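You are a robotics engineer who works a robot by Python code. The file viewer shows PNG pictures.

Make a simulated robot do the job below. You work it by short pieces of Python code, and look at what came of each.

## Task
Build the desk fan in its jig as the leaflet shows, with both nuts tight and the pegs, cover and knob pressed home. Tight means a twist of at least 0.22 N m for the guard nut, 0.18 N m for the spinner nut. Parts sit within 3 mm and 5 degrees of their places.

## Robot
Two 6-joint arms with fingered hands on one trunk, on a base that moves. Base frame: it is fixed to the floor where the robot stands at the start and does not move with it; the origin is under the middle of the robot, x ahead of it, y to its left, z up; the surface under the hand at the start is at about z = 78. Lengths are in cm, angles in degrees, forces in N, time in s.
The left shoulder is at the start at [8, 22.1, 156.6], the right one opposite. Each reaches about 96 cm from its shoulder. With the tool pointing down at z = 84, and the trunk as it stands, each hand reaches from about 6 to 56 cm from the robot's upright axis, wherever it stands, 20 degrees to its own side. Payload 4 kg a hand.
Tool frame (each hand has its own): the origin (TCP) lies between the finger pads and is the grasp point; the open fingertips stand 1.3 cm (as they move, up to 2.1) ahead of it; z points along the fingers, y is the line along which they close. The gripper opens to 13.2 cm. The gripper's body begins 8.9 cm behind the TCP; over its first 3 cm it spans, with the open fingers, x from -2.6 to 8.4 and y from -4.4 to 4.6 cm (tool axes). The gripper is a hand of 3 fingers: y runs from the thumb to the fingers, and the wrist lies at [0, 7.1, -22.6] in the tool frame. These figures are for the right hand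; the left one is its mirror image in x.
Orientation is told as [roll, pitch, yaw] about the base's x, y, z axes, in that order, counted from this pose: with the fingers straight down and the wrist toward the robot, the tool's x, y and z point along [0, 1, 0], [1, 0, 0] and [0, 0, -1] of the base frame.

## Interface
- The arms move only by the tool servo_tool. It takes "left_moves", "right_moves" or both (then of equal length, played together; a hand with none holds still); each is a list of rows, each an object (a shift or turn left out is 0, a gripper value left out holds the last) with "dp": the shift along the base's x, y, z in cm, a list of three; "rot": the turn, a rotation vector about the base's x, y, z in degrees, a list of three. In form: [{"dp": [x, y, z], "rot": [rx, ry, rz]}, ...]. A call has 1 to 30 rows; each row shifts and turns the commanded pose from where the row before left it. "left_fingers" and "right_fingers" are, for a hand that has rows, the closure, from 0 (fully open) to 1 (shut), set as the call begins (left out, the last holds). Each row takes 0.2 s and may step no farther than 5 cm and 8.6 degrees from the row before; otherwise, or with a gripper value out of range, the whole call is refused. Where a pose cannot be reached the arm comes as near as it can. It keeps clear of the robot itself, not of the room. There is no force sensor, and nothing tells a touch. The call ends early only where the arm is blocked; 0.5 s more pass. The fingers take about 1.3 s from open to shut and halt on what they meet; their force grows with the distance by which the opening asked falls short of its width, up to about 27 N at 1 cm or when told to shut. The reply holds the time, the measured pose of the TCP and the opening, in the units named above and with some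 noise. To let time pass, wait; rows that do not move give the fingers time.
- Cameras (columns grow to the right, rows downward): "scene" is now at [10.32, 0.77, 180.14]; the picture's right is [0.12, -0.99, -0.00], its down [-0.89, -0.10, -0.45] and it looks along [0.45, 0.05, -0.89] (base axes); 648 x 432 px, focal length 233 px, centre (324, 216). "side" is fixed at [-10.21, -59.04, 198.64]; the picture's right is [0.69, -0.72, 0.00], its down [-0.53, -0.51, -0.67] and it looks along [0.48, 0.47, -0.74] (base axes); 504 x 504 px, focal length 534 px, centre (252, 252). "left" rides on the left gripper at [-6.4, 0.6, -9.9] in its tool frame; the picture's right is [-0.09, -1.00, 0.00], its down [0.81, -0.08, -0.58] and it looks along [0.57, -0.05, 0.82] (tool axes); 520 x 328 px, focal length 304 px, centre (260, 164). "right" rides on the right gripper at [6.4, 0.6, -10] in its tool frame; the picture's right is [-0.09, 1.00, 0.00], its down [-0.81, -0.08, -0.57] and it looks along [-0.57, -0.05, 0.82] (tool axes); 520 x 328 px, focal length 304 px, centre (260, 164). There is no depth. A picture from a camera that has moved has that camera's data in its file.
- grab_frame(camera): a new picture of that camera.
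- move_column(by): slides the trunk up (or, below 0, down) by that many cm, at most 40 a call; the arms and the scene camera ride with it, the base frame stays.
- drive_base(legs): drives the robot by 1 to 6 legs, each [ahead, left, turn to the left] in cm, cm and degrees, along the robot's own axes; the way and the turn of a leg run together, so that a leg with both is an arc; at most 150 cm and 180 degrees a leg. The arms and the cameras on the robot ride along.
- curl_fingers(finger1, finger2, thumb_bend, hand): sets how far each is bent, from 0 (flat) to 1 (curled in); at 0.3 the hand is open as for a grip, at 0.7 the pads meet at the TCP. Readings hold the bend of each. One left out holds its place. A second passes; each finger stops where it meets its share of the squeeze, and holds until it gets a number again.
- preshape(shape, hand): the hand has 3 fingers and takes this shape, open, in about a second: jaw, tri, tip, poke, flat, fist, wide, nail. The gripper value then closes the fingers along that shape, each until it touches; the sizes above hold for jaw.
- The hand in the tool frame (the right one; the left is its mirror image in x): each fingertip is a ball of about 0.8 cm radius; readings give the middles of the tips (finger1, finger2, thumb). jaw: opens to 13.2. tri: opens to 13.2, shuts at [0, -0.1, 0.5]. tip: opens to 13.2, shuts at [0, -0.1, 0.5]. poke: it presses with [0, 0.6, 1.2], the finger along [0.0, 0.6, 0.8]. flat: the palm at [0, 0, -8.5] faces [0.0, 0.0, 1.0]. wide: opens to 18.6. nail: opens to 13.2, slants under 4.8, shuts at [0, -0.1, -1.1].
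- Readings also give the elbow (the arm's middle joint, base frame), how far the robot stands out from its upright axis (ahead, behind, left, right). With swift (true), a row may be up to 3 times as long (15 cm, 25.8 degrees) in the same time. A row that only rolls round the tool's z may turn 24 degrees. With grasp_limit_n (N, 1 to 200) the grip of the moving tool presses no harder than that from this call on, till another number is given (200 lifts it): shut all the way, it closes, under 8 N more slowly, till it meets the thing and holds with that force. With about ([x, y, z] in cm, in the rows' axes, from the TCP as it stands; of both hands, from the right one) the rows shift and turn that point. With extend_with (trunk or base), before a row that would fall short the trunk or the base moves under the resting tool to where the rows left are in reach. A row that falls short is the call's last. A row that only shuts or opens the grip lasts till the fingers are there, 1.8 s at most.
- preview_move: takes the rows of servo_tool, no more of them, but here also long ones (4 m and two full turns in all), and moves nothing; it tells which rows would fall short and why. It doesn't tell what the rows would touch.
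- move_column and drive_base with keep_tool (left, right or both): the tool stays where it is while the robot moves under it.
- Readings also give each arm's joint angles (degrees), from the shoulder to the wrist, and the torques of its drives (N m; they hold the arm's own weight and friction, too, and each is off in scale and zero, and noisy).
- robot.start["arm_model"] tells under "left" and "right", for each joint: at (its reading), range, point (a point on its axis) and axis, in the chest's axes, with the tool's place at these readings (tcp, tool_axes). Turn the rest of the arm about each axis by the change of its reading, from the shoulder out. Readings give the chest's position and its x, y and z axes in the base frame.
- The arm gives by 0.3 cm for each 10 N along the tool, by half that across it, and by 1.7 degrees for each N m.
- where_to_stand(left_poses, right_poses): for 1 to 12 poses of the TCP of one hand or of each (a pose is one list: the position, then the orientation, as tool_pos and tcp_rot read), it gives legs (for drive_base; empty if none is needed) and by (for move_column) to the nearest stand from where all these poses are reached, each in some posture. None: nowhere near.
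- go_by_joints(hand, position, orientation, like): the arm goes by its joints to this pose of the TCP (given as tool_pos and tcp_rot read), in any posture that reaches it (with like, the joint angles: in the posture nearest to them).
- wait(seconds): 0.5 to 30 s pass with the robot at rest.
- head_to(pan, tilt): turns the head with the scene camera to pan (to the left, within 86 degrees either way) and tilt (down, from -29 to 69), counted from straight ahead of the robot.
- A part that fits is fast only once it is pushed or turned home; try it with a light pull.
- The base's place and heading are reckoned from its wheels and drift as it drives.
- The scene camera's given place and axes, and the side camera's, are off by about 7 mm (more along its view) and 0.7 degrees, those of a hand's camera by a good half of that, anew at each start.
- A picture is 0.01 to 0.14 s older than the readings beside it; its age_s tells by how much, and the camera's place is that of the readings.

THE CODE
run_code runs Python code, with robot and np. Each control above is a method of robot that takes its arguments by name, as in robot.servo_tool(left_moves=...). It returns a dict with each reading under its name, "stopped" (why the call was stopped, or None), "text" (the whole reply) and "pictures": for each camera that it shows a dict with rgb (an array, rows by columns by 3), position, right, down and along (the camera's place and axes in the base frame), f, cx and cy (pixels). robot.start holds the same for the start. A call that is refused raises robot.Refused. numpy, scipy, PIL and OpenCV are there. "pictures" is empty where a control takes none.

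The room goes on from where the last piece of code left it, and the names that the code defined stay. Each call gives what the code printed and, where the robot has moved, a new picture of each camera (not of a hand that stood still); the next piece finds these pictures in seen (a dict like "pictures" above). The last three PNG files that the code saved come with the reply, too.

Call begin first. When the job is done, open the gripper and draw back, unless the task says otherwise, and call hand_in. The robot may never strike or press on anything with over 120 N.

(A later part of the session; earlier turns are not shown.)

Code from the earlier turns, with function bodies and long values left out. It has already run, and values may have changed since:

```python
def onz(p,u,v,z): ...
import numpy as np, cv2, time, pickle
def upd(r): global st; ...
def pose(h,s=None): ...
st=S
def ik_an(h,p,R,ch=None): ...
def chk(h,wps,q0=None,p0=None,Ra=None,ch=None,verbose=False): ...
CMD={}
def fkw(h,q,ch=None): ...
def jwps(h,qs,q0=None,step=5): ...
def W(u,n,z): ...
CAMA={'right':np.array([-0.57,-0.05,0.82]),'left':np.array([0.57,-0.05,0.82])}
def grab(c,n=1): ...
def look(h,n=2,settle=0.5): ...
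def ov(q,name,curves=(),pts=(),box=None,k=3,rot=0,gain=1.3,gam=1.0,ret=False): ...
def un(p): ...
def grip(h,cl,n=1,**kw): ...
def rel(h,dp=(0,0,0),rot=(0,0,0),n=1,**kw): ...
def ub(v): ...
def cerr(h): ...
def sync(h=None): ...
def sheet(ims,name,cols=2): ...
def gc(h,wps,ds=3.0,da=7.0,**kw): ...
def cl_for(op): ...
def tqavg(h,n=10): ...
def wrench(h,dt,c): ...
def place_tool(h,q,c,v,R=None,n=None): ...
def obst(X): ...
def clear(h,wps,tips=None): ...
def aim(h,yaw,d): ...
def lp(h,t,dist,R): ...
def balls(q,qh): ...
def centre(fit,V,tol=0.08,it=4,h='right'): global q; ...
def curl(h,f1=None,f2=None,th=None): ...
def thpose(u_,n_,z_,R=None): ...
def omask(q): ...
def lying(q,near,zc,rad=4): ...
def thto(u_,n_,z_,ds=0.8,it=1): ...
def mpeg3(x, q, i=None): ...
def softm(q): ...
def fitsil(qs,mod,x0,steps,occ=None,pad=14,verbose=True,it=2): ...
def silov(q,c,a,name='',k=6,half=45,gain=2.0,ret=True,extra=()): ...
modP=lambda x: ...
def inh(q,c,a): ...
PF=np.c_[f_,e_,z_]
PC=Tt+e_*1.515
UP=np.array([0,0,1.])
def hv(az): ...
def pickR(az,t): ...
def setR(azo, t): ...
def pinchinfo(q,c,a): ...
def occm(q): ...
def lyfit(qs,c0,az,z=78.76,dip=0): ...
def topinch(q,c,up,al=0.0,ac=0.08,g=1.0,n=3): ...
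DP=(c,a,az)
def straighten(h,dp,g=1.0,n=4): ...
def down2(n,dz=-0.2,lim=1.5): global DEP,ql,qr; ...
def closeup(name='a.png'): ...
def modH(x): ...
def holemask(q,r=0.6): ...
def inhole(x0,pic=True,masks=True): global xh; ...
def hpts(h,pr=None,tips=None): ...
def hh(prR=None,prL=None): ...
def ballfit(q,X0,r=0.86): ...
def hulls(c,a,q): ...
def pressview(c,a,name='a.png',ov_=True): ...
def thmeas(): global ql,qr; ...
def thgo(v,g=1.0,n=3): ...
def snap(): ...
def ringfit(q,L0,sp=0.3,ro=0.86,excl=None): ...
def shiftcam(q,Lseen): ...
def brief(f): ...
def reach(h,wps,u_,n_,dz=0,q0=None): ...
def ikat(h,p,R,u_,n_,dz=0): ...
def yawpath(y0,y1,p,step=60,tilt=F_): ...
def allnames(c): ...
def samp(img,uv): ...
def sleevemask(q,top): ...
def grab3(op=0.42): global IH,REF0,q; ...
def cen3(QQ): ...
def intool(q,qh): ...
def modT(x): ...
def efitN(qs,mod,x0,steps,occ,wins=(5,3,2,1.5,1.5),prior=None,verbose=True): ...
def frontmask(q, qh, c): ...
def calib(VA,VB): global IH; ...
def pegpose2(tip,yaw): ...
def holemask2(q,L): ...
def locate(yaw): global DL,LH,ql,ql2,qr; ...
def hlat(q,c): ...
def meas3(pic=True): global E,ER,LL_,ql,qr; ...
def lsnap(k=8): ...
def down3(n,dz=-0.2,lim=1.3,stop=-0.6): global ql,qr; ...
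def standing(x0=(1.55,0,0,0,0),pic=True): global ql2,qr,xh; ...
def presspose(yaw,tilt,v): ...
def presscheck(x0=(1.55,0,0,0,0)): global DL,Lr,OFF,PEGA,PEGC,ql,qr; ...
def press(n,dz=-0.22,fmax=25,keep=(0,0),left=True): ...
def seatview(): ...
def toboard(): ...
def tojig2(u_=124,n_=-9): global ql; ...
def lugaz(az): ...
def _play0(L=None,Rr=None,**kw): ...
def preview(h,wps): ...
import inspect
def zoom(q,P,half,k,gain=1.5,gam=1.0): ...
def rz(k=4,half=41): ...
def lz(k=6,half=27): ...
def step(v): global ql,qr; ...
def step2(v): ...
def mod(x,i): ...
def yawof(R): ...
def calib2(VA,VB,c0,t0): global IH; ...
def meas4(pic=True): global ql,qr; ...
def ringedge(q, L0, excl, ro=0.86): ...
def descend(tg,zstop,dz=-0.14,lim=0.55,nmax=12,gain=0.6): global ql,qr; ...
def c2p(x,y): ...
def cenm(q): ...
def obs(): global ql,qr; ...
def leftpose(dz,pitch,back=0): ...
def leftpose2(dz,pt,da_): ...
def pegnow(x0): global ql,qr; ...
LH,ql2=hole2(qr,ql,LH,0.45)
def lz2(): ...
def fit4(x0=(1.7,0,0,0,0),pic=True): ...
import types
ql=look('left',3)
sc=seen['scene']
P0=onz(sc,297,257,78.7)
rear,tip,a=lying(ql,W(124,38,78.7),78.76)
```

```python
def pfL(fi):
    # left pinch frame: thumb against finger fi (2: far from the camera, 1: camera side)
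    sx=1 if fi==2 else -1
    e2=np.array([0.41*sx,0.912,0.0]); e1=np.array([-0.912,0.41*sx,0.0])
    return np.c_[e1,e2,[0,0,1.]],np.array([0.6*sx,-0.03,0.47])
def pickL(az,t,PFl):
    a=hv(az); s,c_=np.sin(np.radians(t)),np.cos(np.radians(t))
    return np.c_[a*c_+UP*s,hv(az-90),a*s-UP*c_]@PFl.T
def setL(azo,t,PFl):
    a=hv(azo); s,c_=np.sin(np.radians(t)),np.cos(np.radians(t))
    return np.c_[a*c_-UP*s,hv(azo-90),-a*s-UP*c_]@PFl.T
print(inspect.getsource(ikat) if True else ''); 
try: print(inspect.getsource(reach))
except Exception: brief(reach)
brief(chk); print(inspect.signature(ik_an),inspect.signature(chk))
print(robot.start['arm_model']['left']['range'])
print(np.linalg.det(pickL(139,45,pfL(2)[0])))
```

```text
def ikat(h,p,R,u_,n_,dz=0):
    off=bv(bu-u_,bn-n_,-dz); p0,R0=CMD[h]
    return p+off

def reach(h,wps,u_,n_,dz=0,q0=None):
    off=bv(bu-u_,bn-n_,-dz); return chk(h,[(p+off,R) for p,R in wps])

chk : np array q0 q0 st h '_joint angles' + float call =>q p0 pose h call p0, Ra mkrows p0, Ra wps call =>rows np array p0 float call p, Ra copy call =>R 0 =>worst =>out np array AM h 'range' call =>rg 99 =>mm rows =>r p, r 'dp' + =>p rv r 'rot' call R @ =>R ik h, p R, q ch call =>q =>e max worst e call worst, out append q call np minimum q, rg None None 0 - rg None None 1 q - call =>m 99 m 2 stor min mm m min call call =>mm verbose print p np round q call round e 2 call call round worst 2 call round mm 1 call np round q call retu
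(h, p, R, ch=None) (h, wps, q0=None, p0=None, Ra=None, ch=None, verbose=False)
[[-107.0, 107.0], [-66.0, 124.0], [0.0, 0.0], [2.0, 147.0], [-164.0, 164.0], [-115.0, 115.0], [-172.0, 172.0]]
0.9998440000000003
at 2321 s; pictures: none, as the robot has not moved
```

```python
PEG=rear+a*0.7; AZ=139.2
np.set_printoptions(linewidth=200,suppress=True)
print(ik_an('left',PEG,pickL(139,45,pfL(2)[0])))
for fi in (2,1):
    PFl,PCl=pfL(fi)
    for t in (40,50):
        R=pickL(AZ,t,PFl); print('fi',fi,'pick t',t,[np.round(s_) for s_ in ik_an('left',PEG-R@PCl,R)] if isinstance(ik_an('left',PEG-R@PCl,R),list) else ik_an('left',PEG-R@PCl,R))
        for azo in (300,315,330):
            R=setL(azo,90-t,PFl); r_=ik_an('left',LH+[0,0,1.9]-R@PCl,R); print('    set',azo,[np.round(s_) for s_ in r_] if isinstance(r_,list) else r_)
```

```text
[array([  7.33,  22.69,   0.  ,  17.52,  41.61, -68.6 , -31.29])]
fi 2 pick t 40 [array([  5.,  17.,   0.,  33.,  37., -75., -19.])]
    set 300 [array([-35., -20.,   0.,  90., -88., -40., -31.]), array([-35., -20.,   0.,  90.,  92.,  40., 149.])]
    set 315 [array([ -20.,  -21.,    0.,   90., -106.,  -13.,  -23.]), array([-20., -21.,   0.,  90.,  74.,  13., 157.])]
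    set 330 [array([ -7., -18.,   0.,  88., -81.,  15., -57.]), array([ -7., -18.,   0.,  88.,  99., -15., 123.])]
fi 2 pick t 50 [array([  9.,  22.,   0.,  18.,  45., -69., -37.])]
    set 300 [array([-35., -19.,   0.,  95., -69., -43., -55.]), array([-35., -19.,   0.,  95., 111.,  43., 125.])]
    set 315 [array([-23., -20.,   0.,  96., -56., -19., -78.]), array([-23., -20.,   0.,  96., 124.,  19., 102.])]
    set 330 [array([ -11.,  -18.,    0.,   94., -143.,   14.,    1.])]
fi 1 pick t 40 []
    set 300 [array([-34., -17.,   0.,  97., -45., -60., -29.]), array([-34., -17.,   0.,  97., 135.,  60., 151.])]
    set 315 [array([-25., -18.,   0.,  98., -35., -44., -52.]), array([-25., -18.,   0.,  98., 145.,  44., 128.])]
    set 330 [array([-15., -17.,   0.,  97., -11., -35., -88.])]
fi 1 pick t 50 []
    set 300 [array([-34., -13.,   0.,  98., -40., -71., -41.]), array([-34., -13.,   0.,  98., 140.,  71., 139.])]
    set 315 [array([-27., -15.,   0.,  99., -33., -58., -60.]), array([-27., -15.,   0.,  99., 147.,  58., 120.])]
    set 330 [array([-20., -15.,   0.,  99., -20., -48., -85.]), array([-20., -15.,   0.,  99., 160.,  48.,  95.])]
at 2321 s; pictures: none, as the robot has not moved
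```

```python
PFl,PCl=pfL(2); TP=45
tipsP=[[-1.2,3.2,0.55],[1.2,1.3,0.5],[0,-1.35,0.45]]
tipsO=[[1.2,7.4,0.5],[-1.2,7.4,0.5],[0,-7.5,0.4]]
def hh2(prR,prL,tR,tL):
    A,ra=hpts('right',prR,tR); B,rb=hpts('left',prL,tL)
    D=np.linalg.norm(A[:,None]-B[None],axis=2)-ra[:,None]-rb[None]
    D2=D.copy(); D2[8,:]=99
    i,j=np.unravel_index(D2.argmin(),D.shape); return round(D2.min(),1),(i,j)
for azo in (320,330,345):
    R=setL(azo,90-TP,PFl); PL_=(LH+[0,0,1.85]-R@PCl,R)
    print(azo,[np.round(s_) for s_ in ik_an('left',*PL_)],'idle finger',un(PL_[0]+R@np.array(tipsP[0])))
    for y,tl in ((208,12),(208,4),(195,12)):
        print('   ',y,tl,hh2(presspose(y,tl,(0,0,3.1)),PL_,tipsO,tipsP))
Rp=pickL(AZ,TP,PFl)
hov=(PEG+hv(AZ+180)*4+[0,0,6]-Rp@PCl,Rp)
pL,RL_=CMD['left']
w=[(W(138,36,101),RL_),(W(138,34,99),Rp),hov]
print(chk('left',w),clear('left',w)); preview('left',w)
```

```text
320 [array([-17., -20.,   0.,  93., -57.,  -6., -78.]), array([-17., -20.,   0.,  93., 123.,   6., 102.])] idle finger [117.07  32.45  91.98]
    208 12 (np.float64(1.2), (np.int64(9), np.int64(4)))
    208 4 (np.float64(1.3), (np.int64(9), np.int64(4)))
    195 12 (np.float64(1.2), (np.int64(9), np.int64(4)))
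330 [array([  -9.,  -18.,    0.,   91., -110.,   12.,  -31.]), array([ -9., -18.,   0.,  91.,  70., -12., 149.])] idle finger [117.58  32.52  91.98]
    208 12 (np.float64(1.1), (np.int64(9), np.int64(4)))
    208 4 (np.float64(1.3), (np.int64(9), np.int64(4)))
    195 12 (np.float64(1.2), (np.int64(9), np.int64(4)))
345 [array([  -1.,  -13.,    0.,   87., -104.,   34.,  -44.]), array([ -1., -13.,   0.,  87.,  76., -34., 136.])] idle finger [118.32  32.79  91.98]
    208 12 (np.float64(1.1), (np.int64(9), np.int64(4)))
    208 4 (np.float64(1.3), (np.int64(9), np.int64(4)))
    195 12 (np.float64(1.1), (np.int64(9), np.int64(4)))
(np.float64(1.77), np.float64(0.0), array([ 13.,   3.,   0.,  63.,  36., -91., -19.])) 1.5
left hand would fall short: row 1, 2 (row 1: joint 6 at its end (1 is at the shoulder); short by 3.6 cm and 0.0 degrees; another posture of the arm reaches the last pose; with extend_with the robot looks for a place from which the rows are in reach)
left fingertips at the last pose, as now bent (base frame): [[128.7, 41.3, 88.1], [130.0, 42.6, 86.6], [117.0, 49.2, 83.1]]
at 2321 s; pictures: scene, side
```

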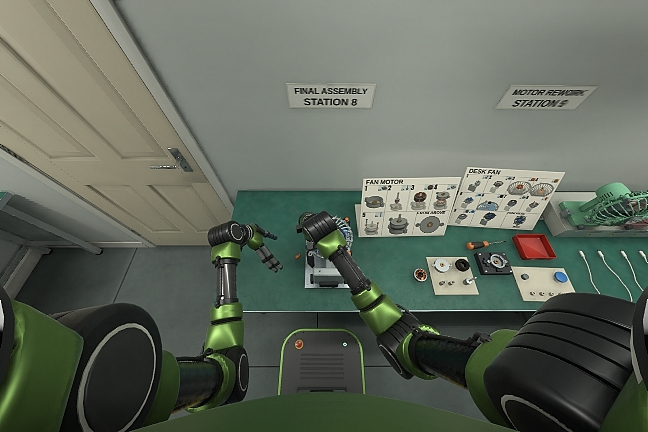

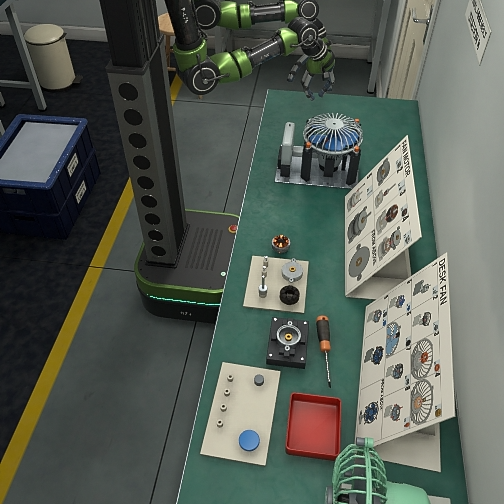

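```python
for dz in (8,11,14):
    up=np.array([0,0,dz])
    print('dz',dz,'pick',[np.round(s_) for s_ in ik_an('left',PEG-Rp@PCl+up,Rp)])
    for azo in (315,322,330):
        R=setL(azo,90-TP,PFl); print('   set',azo,[np.round(s_) for s_ in ik_an('left',LH+[0,0,1.85]-R@PCl+up,R)])
    P=presspose(205,10,(0,0,3.1)); print('   right',[np.round(s_) for s_ in ik_an('right',P[0]+up,P[1])])
print(st['trunk travel left (down, up)'],st['left_joint angles'])
```

```text
dz 8 pick [array([  7.,   4.,   0.,  65.,  38., -91., -13.])]
   set 315 [array([-21., -25.,   0., 110., -41., -22., -92.]), array([-21., -25.,   0., 110., 139.,  22.,  88.])]
   set 322 [array([ -15.,  -24.,    0.,  109.,   -6.,  -16., -130.])]
   set 330 [array([  -9.,  -22.,    0.,  108., -145.,   21.,    6.])]
   right [array([ -43.,  -14.,    0.,  114.,  -18.,  -53., -157.]), array([-43., -14.,   0., 114., 162.,  53.,  23.])]
dz 11 pick [array([  7.,   2.,   0.,  73.,  38., -95.,  -9.])]
   set 315 [array([-21., -25.,   0., 115., -34., -25., -99.]), array([-21., -25.,   0., 115., 146.,  25.,  81.])]
   set 322 [array([ -15.,  -25.,    0.,  115.,   -5.,  -21., -131.])]
   set 330 [array([  -9.,  -23.,    0.,  113.,   29.,  -25., -167.]), array([  -9.,  -23.,    0.,  113., -151.,   25.,   13.])]
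   right [array([ -43.,  -14.,    0.,  119.,  -17.,  -58., -159.]), array([-43., -14.,   0., 119., 164.,  58.,  21.])]
dz 14 pick [array([   7.,    0.,    0.,   80.,   39., -100.,   -6.])]
   set 315 [array([ -21.,  -26.,    0.,  120.,  -29.,  -29., -105.]), array([-21., -26.,   0., 120., 151.,  30.,  75.])]
   set 322 [array([ -15.,  -25.,    0.,  120.,   -4.,  -26., -132.])]
   set 330 [array([  -9.,  -23.,    0.,  118.,   24.,  -29., -163.]), array([  -9.,  -23.,    0.,  119., -156.,   29.,   17.])]
   right [array([ -43.,  -13.,    0.,  123.,  -16.,  -63., -161.])]
[-83.6, 0.4] [10.7, -8.4, 0.0, 103.7, 22.3, -69.3, -166.4]
at 2321 s; pictures: none, as the robot has not moved
```

```python
brief(jwps); brief(fkw); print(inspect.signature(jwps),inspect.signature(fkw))
grip('left',cl_for(4.0),5)
upd(robot.move_column(by=-11,keep_tool='both')); upd(robot.wait(seconds=0.5)); sync()
print(st['chest position'],un(pose('right')[0]),un(pose('left')[0]),st['left_joint angles'],st['right_joint angles'])
```

```text
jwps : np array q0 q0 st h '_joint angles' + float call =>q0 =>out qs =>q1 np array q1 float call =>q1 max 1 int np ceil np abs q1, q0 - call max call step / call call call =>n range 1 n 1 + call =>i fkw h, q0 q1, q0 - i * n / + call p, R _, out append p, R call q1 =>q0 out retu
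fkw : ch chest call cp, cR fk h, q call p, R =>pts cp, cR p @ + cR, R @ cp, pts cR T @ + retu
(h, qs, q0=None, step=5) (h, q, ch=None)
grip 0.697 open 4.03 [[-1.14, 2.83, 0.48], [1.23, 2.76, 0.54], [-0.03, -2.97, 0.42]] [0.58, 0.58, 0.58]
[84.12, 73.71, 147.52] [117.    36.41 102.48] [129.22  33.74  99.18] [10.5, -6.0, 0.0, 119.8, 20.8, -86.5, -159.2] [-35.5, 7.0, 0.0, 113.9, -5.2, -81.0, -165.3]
at 2327 s; pictures: scene, left, side
```

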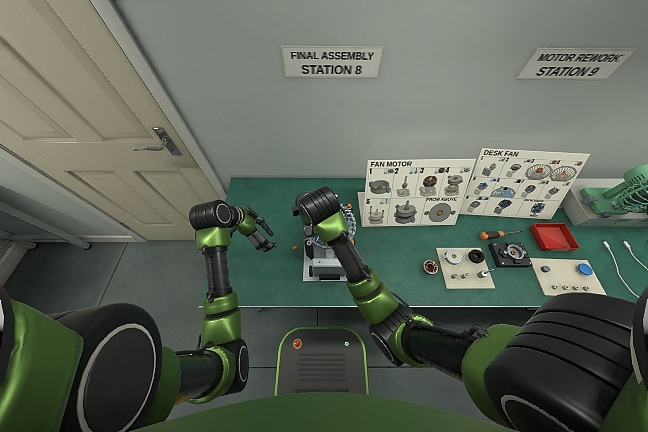

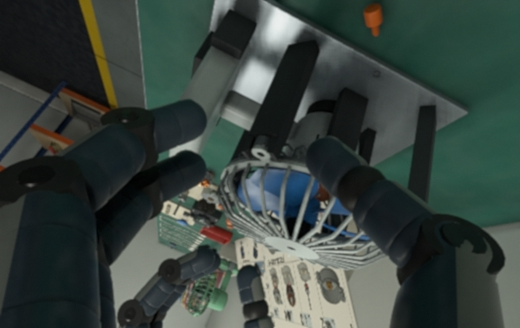

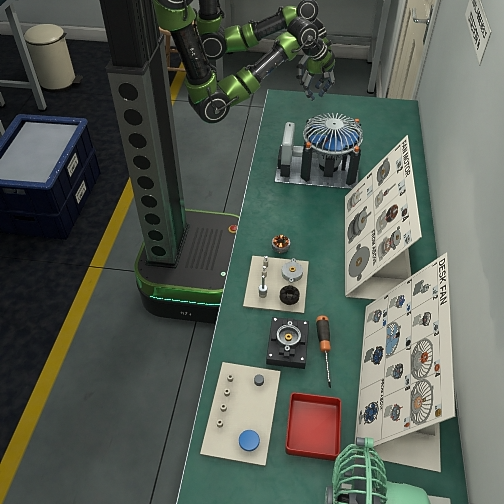

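```python
hov=(PEG+hv(AZ+180)*3+[0,0,5]-Rp@PCl,Rp)
qh=ik_an('left',*hov)[0]; print(np.round(qh))
q0=np.array(st['left_joint angles'])
qm1=q0+[6,2,0,-8,0,0,0]; qm2=qh.copy(); qm2[0]+=7; qm2[3]+=12; qm2[1]+=2
w=jwps('left',[qm1,qm2,qh],step=8)
for P in w[::3]+[w[-1]]:
    X,r_=hpts('left',P); print(un(P[0]),'obst %.1f'%(obst(X)-r_).min(),'hh',hh(None,P),'maxn %.0f'%max(un(x_)[1] for x_ in X))
print(chk('left',w))
```

```text
[  11.   -3.    0.   87.   38. -105.   -6.]
[132.97  33.6   95.83] obst 9.3 hh 12.5 maxn 38
[129.79  34.78  97.24] obst 9.6 hh 8.5 maxn 38
[127.92  36.83  98.61] obst 7.9 hh 6.5 maxn 38
[127.41  39.31  99.38] obst 7.1 hh 5.9 maxn 41
[128.08  41.68  99.16] obst 6.9 hh 6.8 maxn 44
[129.57  43.36  97.84] obst 7.2 hh 9.9 maxn 46
[131.44  43.88  95.58] obst 8.0 hh 11.4 maxn 46
[129.12  40.47  88.96] obst 2.5 hh 9.0 maxn 43
[125.83  36.69  84.49] obst -0.9 hh 7.8 maxn 40
(np.float64(0.0), np.float64(10.0), array([  11.,   -3.,    0.,   87.,   38., -105.,   -6.]))
at 2327 s; pictures: none, as the robot has not moved
```

```python
FG=None
cl=[(obst(hpts('left',P)[0])-hpts('left',P)[1]).min() for P in w]; print(np.round(cl[-8:],1),min(cl))
assert min(cl)>2
gc('left',w,ds=2.5,da=7)
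ql=look('left',4)
c,a,AZ=lyfit([ql],PEG,AZ)
sheet([silov(ql,c,a,half=55,k=6,gain=1.5,extra=balls(ql,ql))],'a.png',1)
```

```text
[7.2 7.4 7.7 8.  8.4 8.8 5.9 3.7] 3.7468973747422964
sil cost 0.015
lying [123.53  39.02  78.76] 135.4
at 2338 s; pictures: scene, left, side, a.png
```

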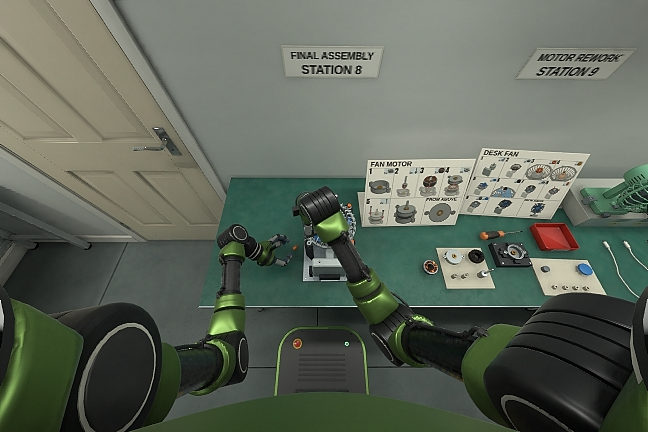

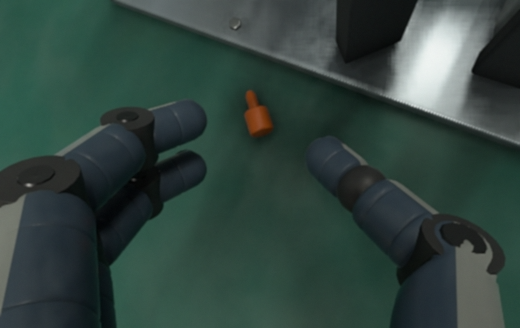

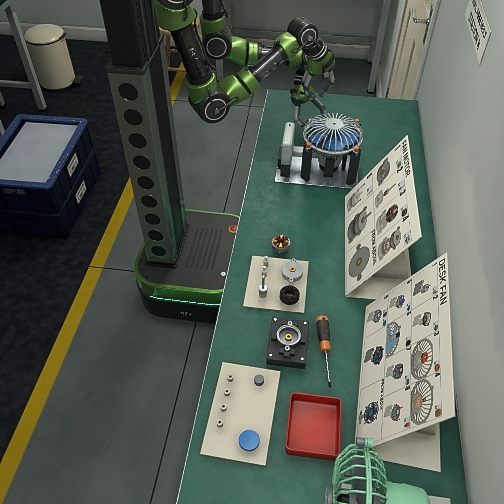

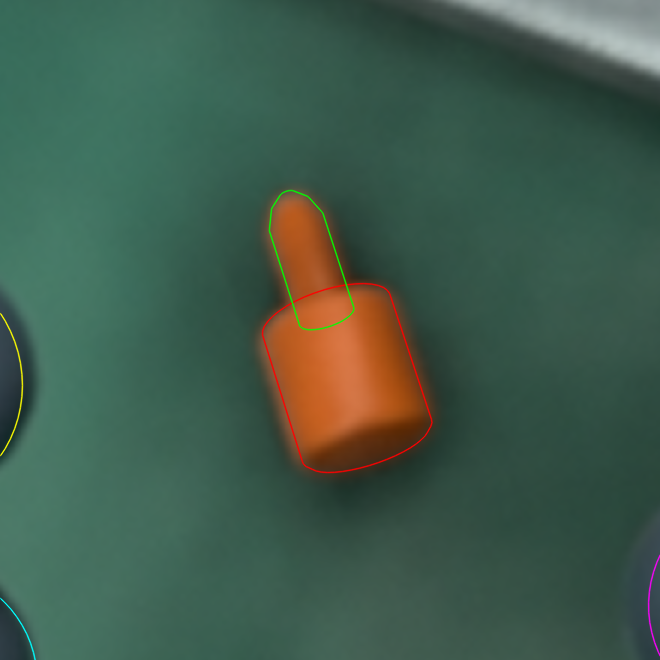

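```python
curl('left',0.555,0.625,0.625)
Rp=pickL(AZ,TP,PFl); PEG=c.copy(); qa=ql
gc('left',[(PEG+hv(AZ+180)*0.5+[0,0,2.0]-Rp@PCl,Rp)],ds=1.0,da=3)
ql=look('left',4)
x=fitsil([qa,ql],lambda x:mpeg3(x,None),np.r_[PEG,AZ,0],[0.1,0.1,0.1,4,4],occ=[occm(qa),occm(ql)]); print(un(x[:3]),x[3:])
c,a,AZ=lyfit([ql],PEG,AZ)
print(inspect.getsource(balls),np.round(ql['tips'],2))
sheet([silov(ql,c,a,half=110,k=4,gain=1.5,extra=balls(ql,ql))],'a.png',1)
```

```text
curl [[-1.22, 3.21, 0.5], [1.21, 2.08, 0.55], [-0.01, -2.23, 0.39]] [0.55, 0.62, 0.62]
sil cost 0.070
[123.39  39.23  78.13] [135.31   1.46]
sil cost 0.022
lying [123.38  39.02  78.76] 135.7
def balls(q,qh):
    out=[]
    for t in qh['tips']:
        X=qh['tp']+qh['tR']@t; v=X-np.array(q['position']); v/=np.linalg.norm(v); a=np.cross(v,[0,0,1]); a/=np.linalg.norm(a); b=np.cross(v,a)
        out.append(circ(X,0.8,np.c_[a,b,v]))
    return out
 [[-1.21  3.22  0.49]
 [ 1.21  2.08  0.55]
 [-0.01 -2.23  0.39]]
at 2341 s; pictures: scene, left, side, a.png
```

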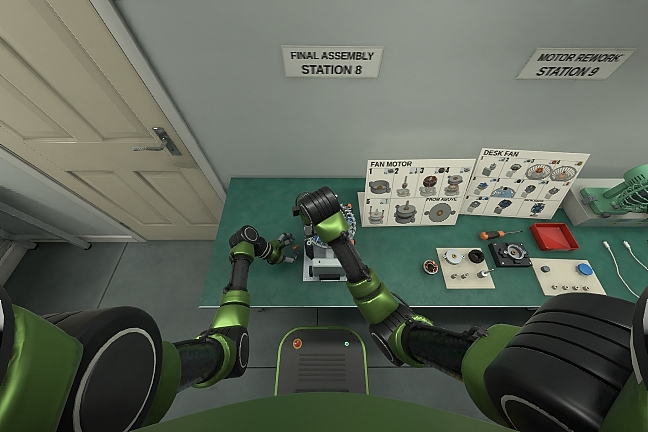

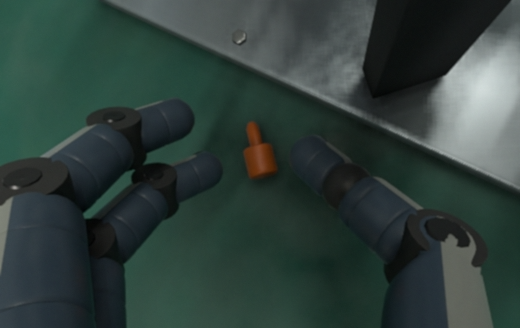

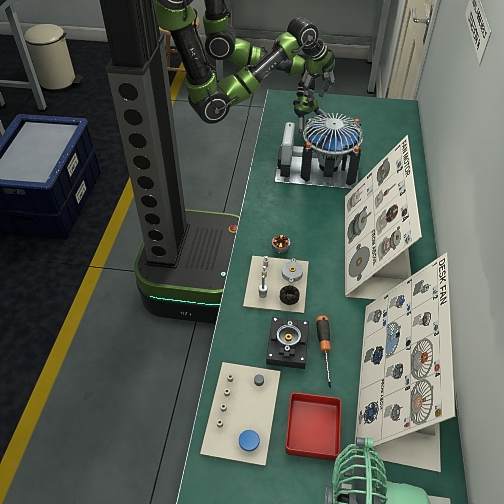

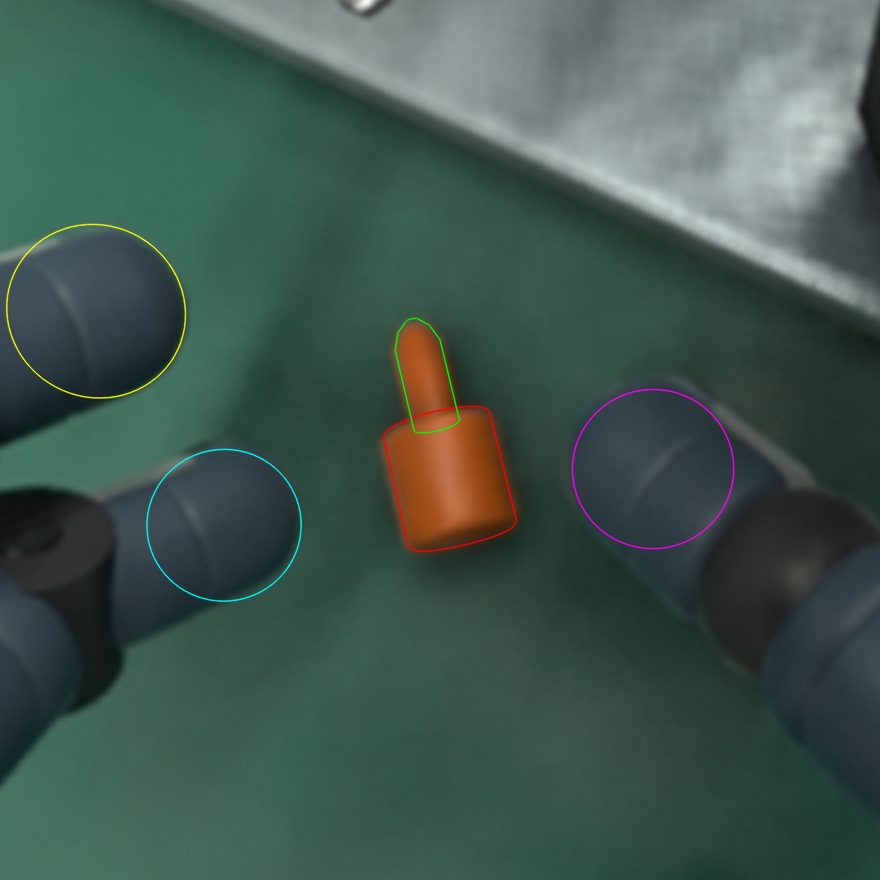

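```python
def pinchL(q): return q['tp']+q['tR']@PCl
def tqL(n=3,pt=None):
    t=tqavg('left',n); a_=t[0] if isinstance(t,tuple) else t; b=t0L[0] if isinstance(t0L,tuple) else t0L
    p,R=pose('left')
    return np.round(wrench('left',a_-b,p+R@PCl if pt is None else pt)[0],1)
def pinfo():
    global ql,c,a,AZ
    ql=look('left',3); c,a,AZ_=lyfit([ql],c,AZ); d=c-pinchL(ql)
    print('head-pinch along,across,up',np.round([d@hv(AZ),d@hv(AZ-90),d[2]],2),'cerr',cerr('left')[:3]); return d
d=c-pinchL(ql)
rel('left',dp=d+[0,0,0.8],n=4); d=pinfo()
t0L=tqavg('left',4)
for i in range(4):
    rel('left',dp=np.r_[0.6*d[:2],-0.2],n=2); f=tqL(3); print('F',f[:3]); d=pinfo()
    if f[2]<-2.0 or d[2]>-0.1: break
sheet([silov(ql,c,a,half=110,k=4,gain=1.5,extra=balls(ql,ql))],'a.png',1)
```

```text
sil cost 0.025
lying [123.41  38.99  78.76] 136.0
head-pinch along,across,up [ 0.02 -0.09 -0.78] cerr [-0.09 -0.04 -0.11]
F [ 0.3 -0.6 -0.2]
sil cost 0.021
lying [123.4   39.03  78.76] 135.8
head-pinch along,across,up [ 0.12  0.04 -0.66] cerr [-0.04 -0.08 -0.09]
F [ 1.7 -2.  -8.1]
sil cost 0.025
lying [123.43  38.97  78.76] 135.9
head-pinch along,across,up [-0.01 -0.05 -0.43] cerr [ 0.01 -0.2  -0.13]
at 2351 s; pictures: scene, left, side, a.png
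```

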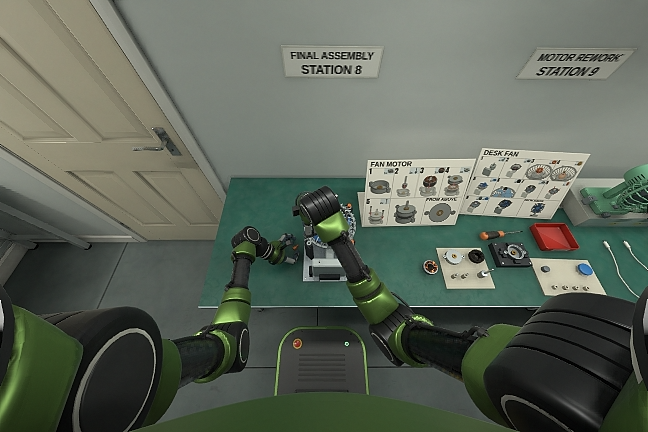

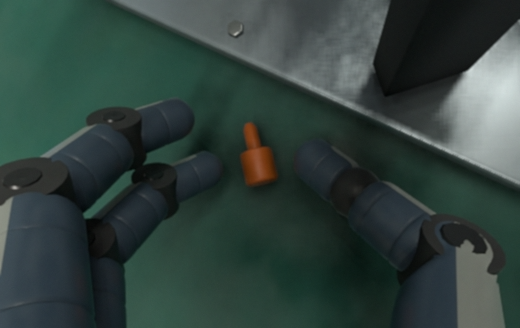

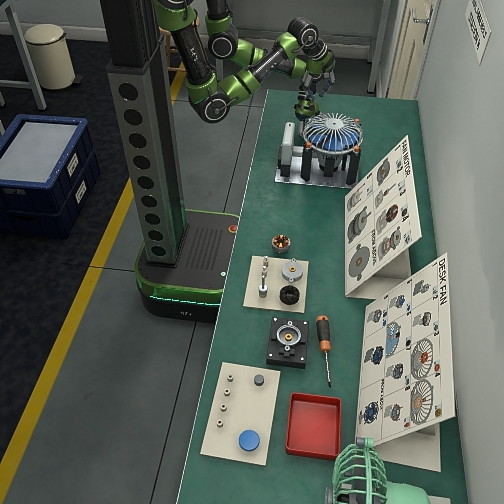

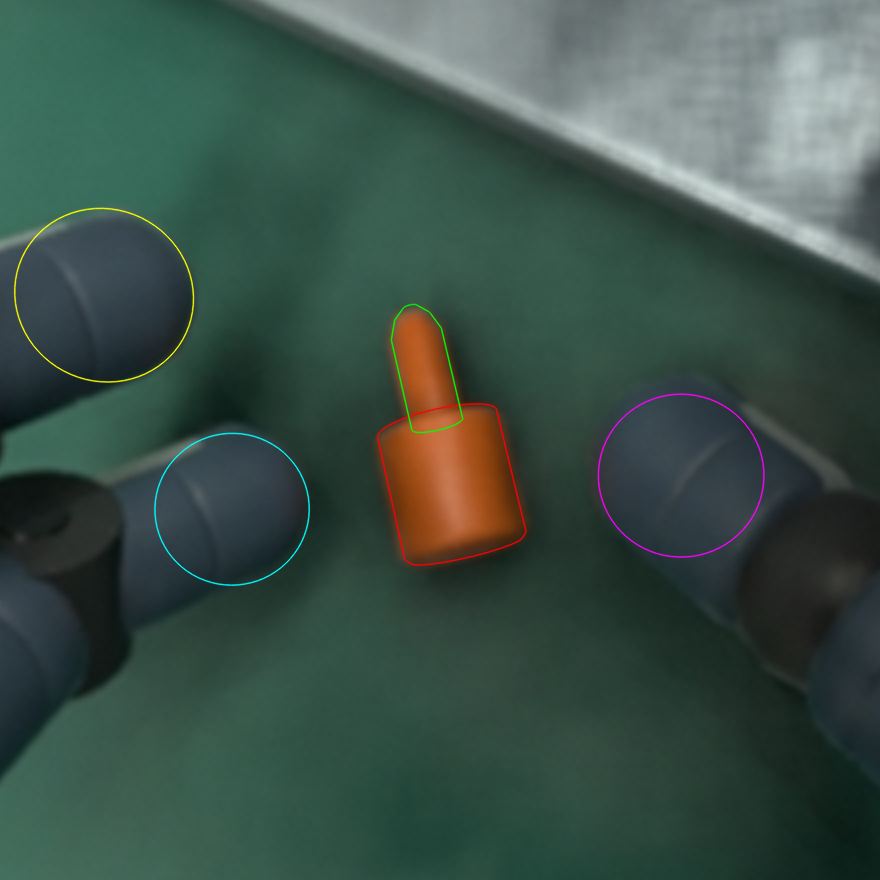

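```python
rel('left',dp=[0,0,0.3],n=2)
curl('left',0.555,0.65,0.652)
d=pinfo(); print(np.round(ql['tips'],2),'tip heights',[round((ql['tp']+ql['tR']@t)[2]-78.1,2) for t in ql['tips']])
t0L=tqavg('left',4)
for i in range(4):
    rel('left',dp=np.r_[0.5*d[:2],-0.15],n=2); f=tqL(3); print('F',f[:3]); d=pinfo()
    print('tip heights',[round((ql['tp']+ql['tR']@t)[2]-78.1,2) for t in ql['tips']])
    if f[2]<-2.5 or d[2]>-0.25: break
sheet([silov(ql,c,a,half=110,k=4,gain=1.5,extra=balls(ql,ql))],'a.png',1)
```

```text
curl [[-1.21, 3.22, 0.49], [1.26, 1.63, 0.53], [0.02, -1.72, 0.32]] [0.55, 0.65, 0.65]
sil cost 0.031
lying [123.38  39.04  78.76] 136.3
head-pinch along,across,up [ 0.04 -0.03 -0.65] cerr [-0.07 -0.13 -0.14]
[[-1.21  3.22  0.49]
 [ 1.26  1.63  0.53]
 [ 0.02 -1.72  0.32]] tip heights [np.float64(3.4), np.float64(1.32), np.float64(1.3)]
F [-1.8 -0.3  1.4]
sil cost 0.022
lying [123.47  39.01  78.76] 136.2
head-pinch along,across,up [ 0.01 -0.07 -0.56] cerr [-0.04 -0.15 -0.15]
tip heights [np.float64(3.3), np.float64(1.23), np.float64(1.21)]
F [-1.1  0.5 -1.4]
sil cost 0.024
lying [123.39  38.98  78.76] 136.4
head-pinch along,across,up [ 0.07  0.12 -0.54] cerr [-0.15 -0.23  0.01]
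tip heights [np.float64(3.28), np.float64(1.21), np.float64(1.09)]
F [-0.5 -1.7 -4.8]
sil cost 0.033
lying [123.62  39.28  78.76] 137.0
head-pinch along,across,up [ 0.05  0.35 -0.42] cerr [-0.05 -0.19  0.03]
tip heights [np.float64(3.16), np.float64(1.08), np.float64(0.97)]
at 2364 s; pictures: scene, left, side, a.png
```

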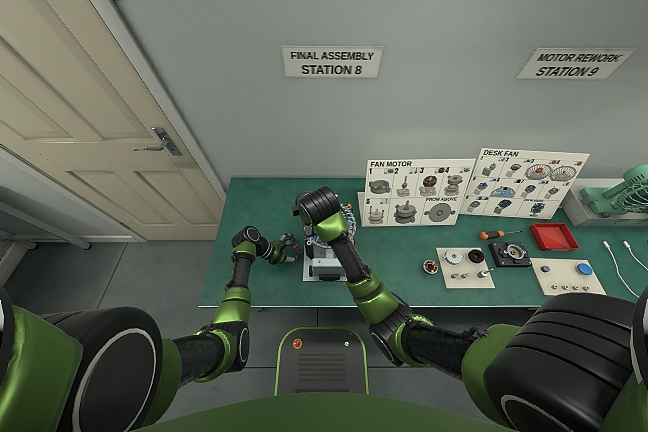

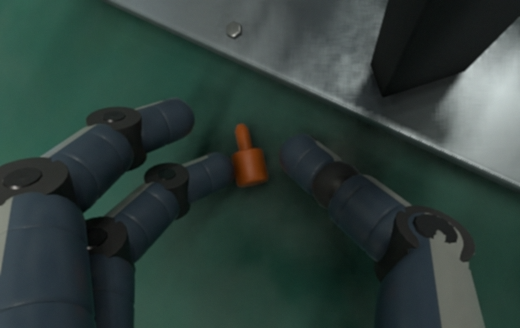

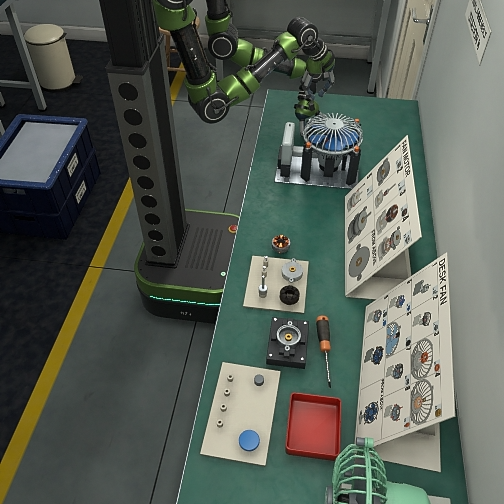

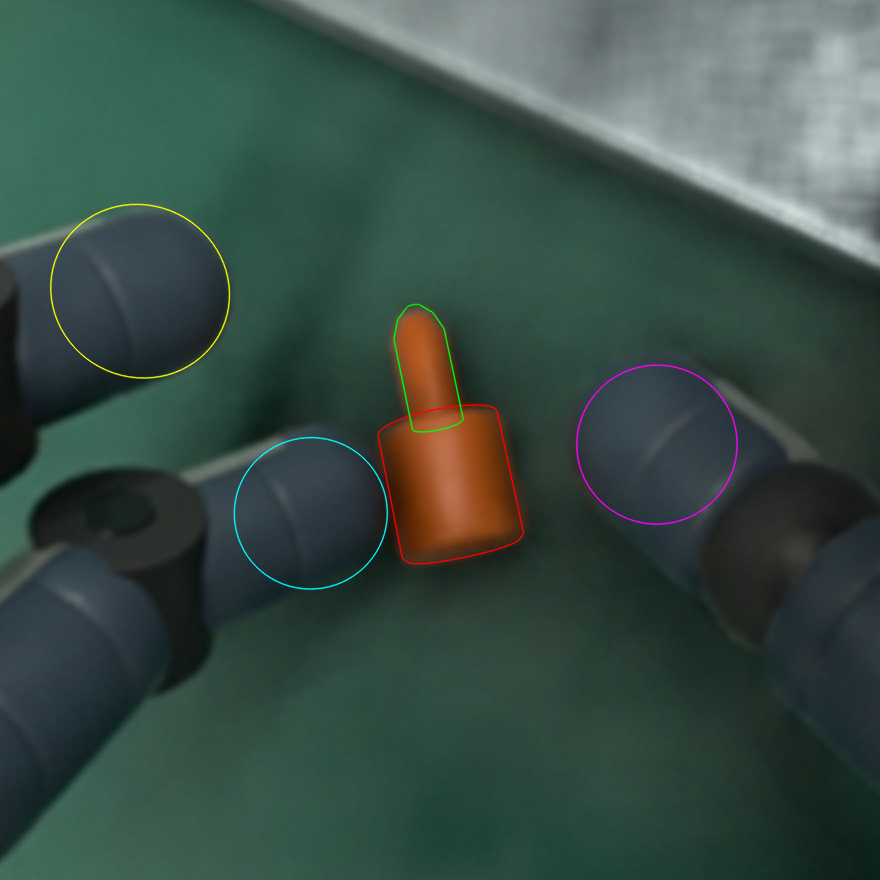

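```python
rel('left',dp=[0,0,0.5],n=2)
for t in (45,52,58,64):
    Rp_=pickL(AZ,t,PFl); Pp=(c+[0,0,0.25]-Rp_@PCl,Rp_); X,r_=hpts('left',Pp,tipsP)
    print('t',t,'pick',[np.round(s_) for s_ in ik_an('left',*Pp)],'low',np.round(X[:,2]-r_-78.1,1))
    for azo in (322,332):
        R=setL(azo,90-t,PFl); PL_=(LH+[0,0,1.85]-R@PCl,R)
        print('    ',azo,[np.round(s_) for s_ in ik_an('left',*PL_)][:1],[hh2(presspose(y,tl,(0,0,3.1)),PL_,tipsO,tipsP) for y,tl in ((208,12),(208,22))])
```

```text
t 45 pick [array([  6.,   1.,   0.,  74.,  40., -93.,  -6.])] low [ 2.   3.7  5.6  8.3 -0.1  1.8  3.9  6.8 -0.1  0.8  2.1  5.5  5.3 12.   9.9 13.7]
     322 [array([ -15.,  -24.,    0.,  115.,   -5.,  -21., -131.])] [(np.float64(1.1), (np.int64(9), np.int64(4))), (np.float64(0.9), (np.int64(9), np.int64(4)))]
     332 [array([  -8.,  -22.,    0.,  113., -145.,   27.,    6.])] [(np.float64(1.1), (np.int64(9), np.int64(4))), (np.float64(0.9), (np.int64(9), np.int64(4)))]
t 52 pick [array([  9.,   0.,   0.,  72.,  44., -91., -14.])] low [ 2.2  3.8  5.4  7.7 -0.1  1.7  3.5  6.  -0.1  0.5  1.6  4.5  4.2 11.5  8.4 11.8]
     322 [array([ -18.,  -22.,    0.,  117.,  -11.,  -31., -129.])] [(np.float64(1.2), (np.int64(9), np.int64(4))), (np.float64(0.9), (np.int64(9), np.int64(4)))]
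     332 [array([ -11.,  -21.,    0.,  115.,   17.,  -33., -161.])] [(np.float64(1.1), (np.int64(9), np.int64(4))), (np.float64(0.9), (np.int64(9), np.int64(4)))]
t 58 pick [array([ 12.,   0.,   0.,  69.,  48., -89., -21.])] low [ 2.4  3.8  5.2  7.1 -0.1  1.5  3.2  5.2 -0.1  0.3  1.1  3.7  3.2 10.9  7.  10.1]
     322 [array([ -20.,  -20.,    0.,  118.,  -15.,  -40., -129.])] [(np.float64(1.1), (np.int64(9), np.int64(5))), (np.float64(0.8), (np.int64(9), np.int64(5)))]
     332 [array([ -14.,  -19.,    0.,  117.,    7.,  -39., -154.])] [(np.float64(1.1), (np.int64(9), np.int64(4))), (np.float64(0.9), (np.int64(9), np.int64(5)))]
t 64 pick [array([ 14.,   1.,   0.,  65.,  52., -88., -29.])] low [ 2.5  3.8  5.   6.4 -0.1  1.4  2.8  4.4 -0.1  0.1  0.6  2.7  2.1 10.2  5.5  8.1]
     322 [array([ -22.,  -17.,    0.,  118.,  -17.,  -48., -130.])] [(np.float64(0.9), (np.int64(9), np.int64(5))), (np.float64(0.6), (np.int64(10), np.int64(6)))]
     332 [array([ -17.,  -16.,    0.,  118.,   -1.,  -46., -150.])] [(np.float64(1.0), (np.int64(9), np.int64(5))), (np.float64(0.7), (np.int64(9), np.int64(5)))]
at 2365 s; pictures: scene, left, side
```

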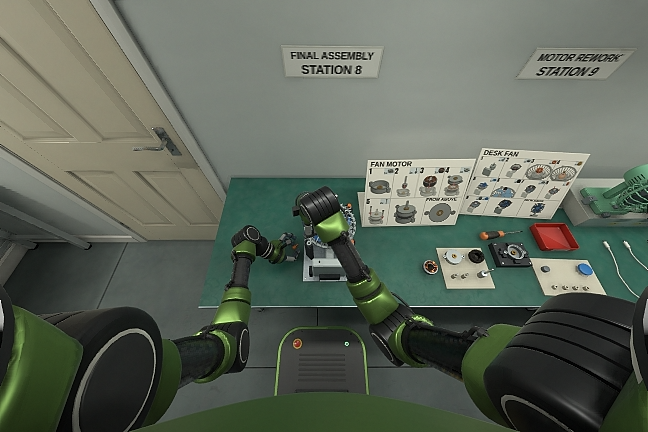

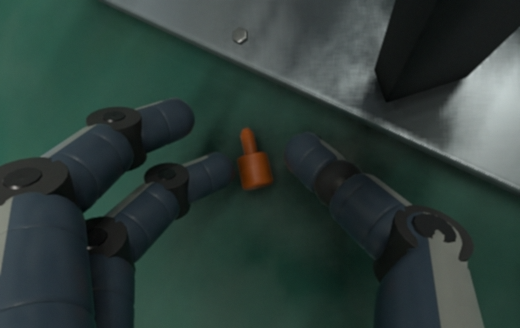

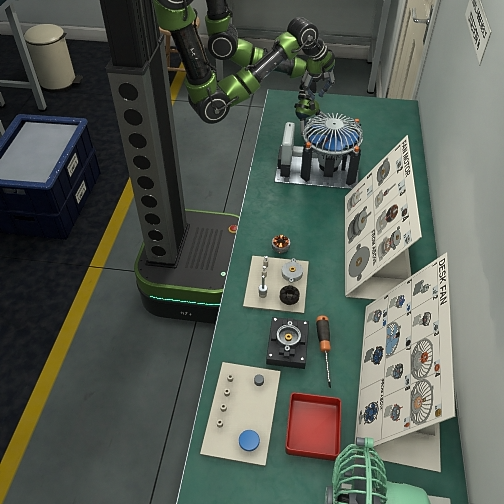

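```python
TP=58
rel('left',dp=[0,0,0.8],n=2)
ql=look('left',3); c,a,AZ=lyfit([ql],c,AZ)
Rp=pickL(AZ,TP,PFl)
gc('left',[(c+[0,0,1.7]-Rp@PCl,Rp)],ds=1.0,da=3)
d=pinfo()
rel('left',dp=d+[0,0,0.75],n=4); d=pinfo()
print('tip heights',[round((ql['tp']+ql['tR']@t)[2]-78.1,2) for t in ql['tips']])
t0L=tqavg('left',4)
for i in range(4):
    rel('left',dp=np.r_[0.5*d[:2],-0.16],n=2); f=tqL(3); print('F',f[:3]); d=pinfo()
    print('tip heights',[round((ql['tp']+ql['tR']@t)[2]-78.1,2) for t in ql['tips']])
    if f[2]<-3 or d[2]>-0.2: break
sheet([silov(ql,c,a,half=110,k=4,gain=1.5,extra=balls(ql,ql))],'a.png',1)
```

```text
sil cost 0.030
lying [123.62  39.28  78.76] 136.8
sil cost 0.016
lying [123.52  39.29  78.76] 136.8
head-pinch along,across,up [ 0.06  0.21 -1.63] cerr [-0.17 -0.21 -0.1 ]
sil cost 0.016
lying [123.58  39.33  78.76] 136.8
head-pinch along,across,up [-0.03 -0.06 -0.65] cerr [-0.05 -0.11 -0.23]
tip heights [np.float64(3.81), np.float64(1.35), np.float64(0.98)]
F [ 1.7  0.3 -2.9]
sil cost 0.014
lying [123.67  39.37  78.76] 136.9
head-pinch along,across,up [ 0.05 -0.   -0.57] cerr [ 0.07 -0.09 -0.18]
tip heights [np.float64(3.72), np.float64(1.27), np.float64(1.07)]
F [ 1.7 -0.9 -4.5]
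sil cost 0.013
lying [123.68  39.37  78.76] 136.7
head-pinch along,across,up [ 0.06  0.02 -0.6 ] cerr [ 0.01 -0.21  0.06]
tip heights [np.float64(3.74), np.float64(1.29), np.float64(1.09)]
at 2377 s; pictures: scene, left, side, a.png
```

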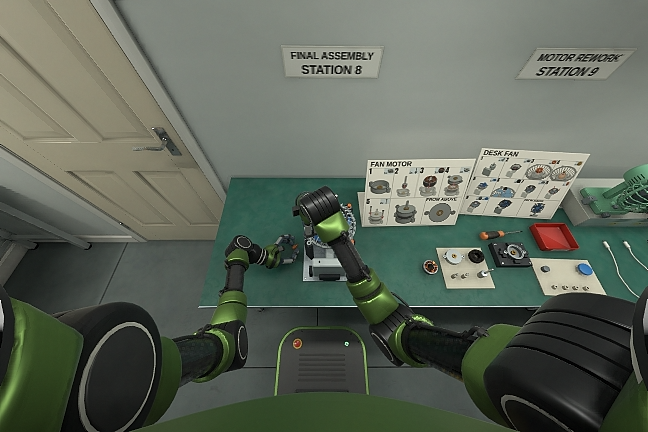

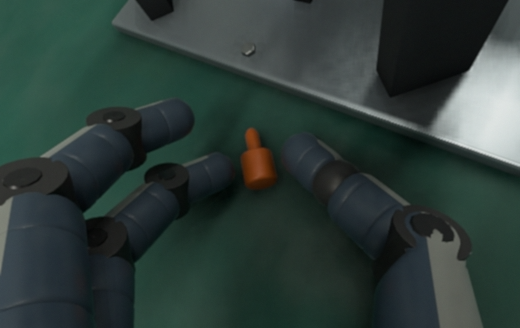

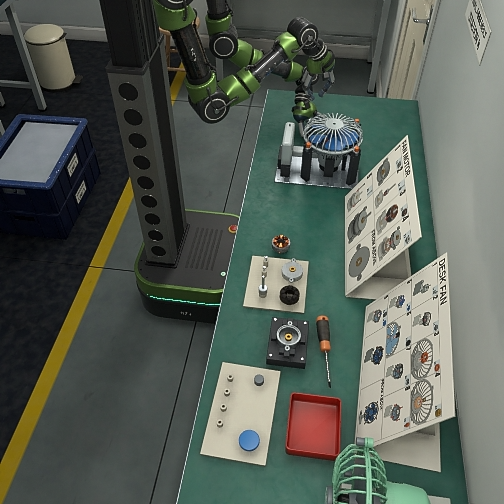

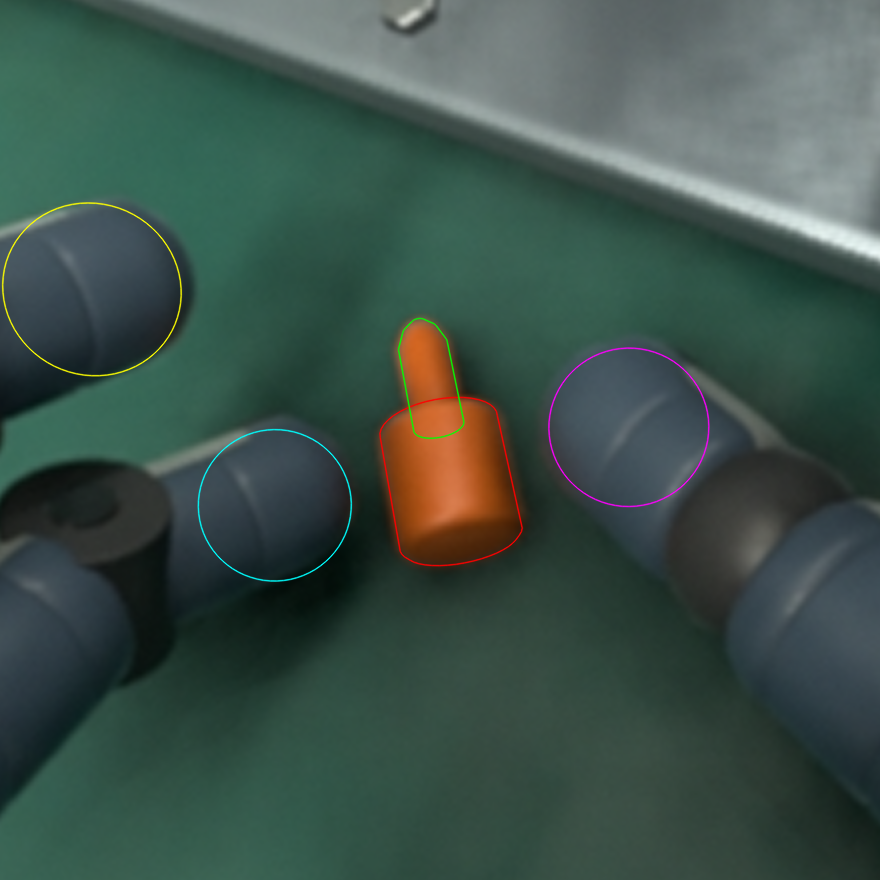

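```python
x=fitsil([ql],lambda x:mpeg3(np.r_[x,0],None),np.r_[c,AZ],[0.1,0.1,0.2,4],occ=[occm(ql)]); print('size fit',un(x[:3]),x[3])
rel('left',dp=[0,0,0.0],n=1,grasp_limit_n=4)
curl('left',0.555,0.661,0.663)
d=pinfo(); print('tip heights',[round((ql['tp']+ql['tR']@t)[2]-78.1,2) for t in ql['tips']],'F',tqL(3)[:3])
sheet([silov(ql,c,a,half=80,k=5,gain=1.5,extra=balls(ql,ql))],'a.png',1)
```

```text
sil cost 0.012
size fit [123.67  39.41  78.66] 136.78124456044583
curl [[-1.13, 3.34, 0.5], [1.26, 1.38, 0.48], [0.0, -1.52, 0.4]] [0.55, 0.66, 0.66]
sil cost 0.016
lying [123.69  39.32  78.76] 137.3
head-pinch along,across,up [ 0.03 -0.03 -0.47] cerr [-0.   -0.14 -0.06]
tip heights [np.float64(3.62), np.float64(1.11), np.float64(1.12)] F [ 1.4 -1.3 -1.2]
at 2380 s; pictures: scene, left, side, a.png
```

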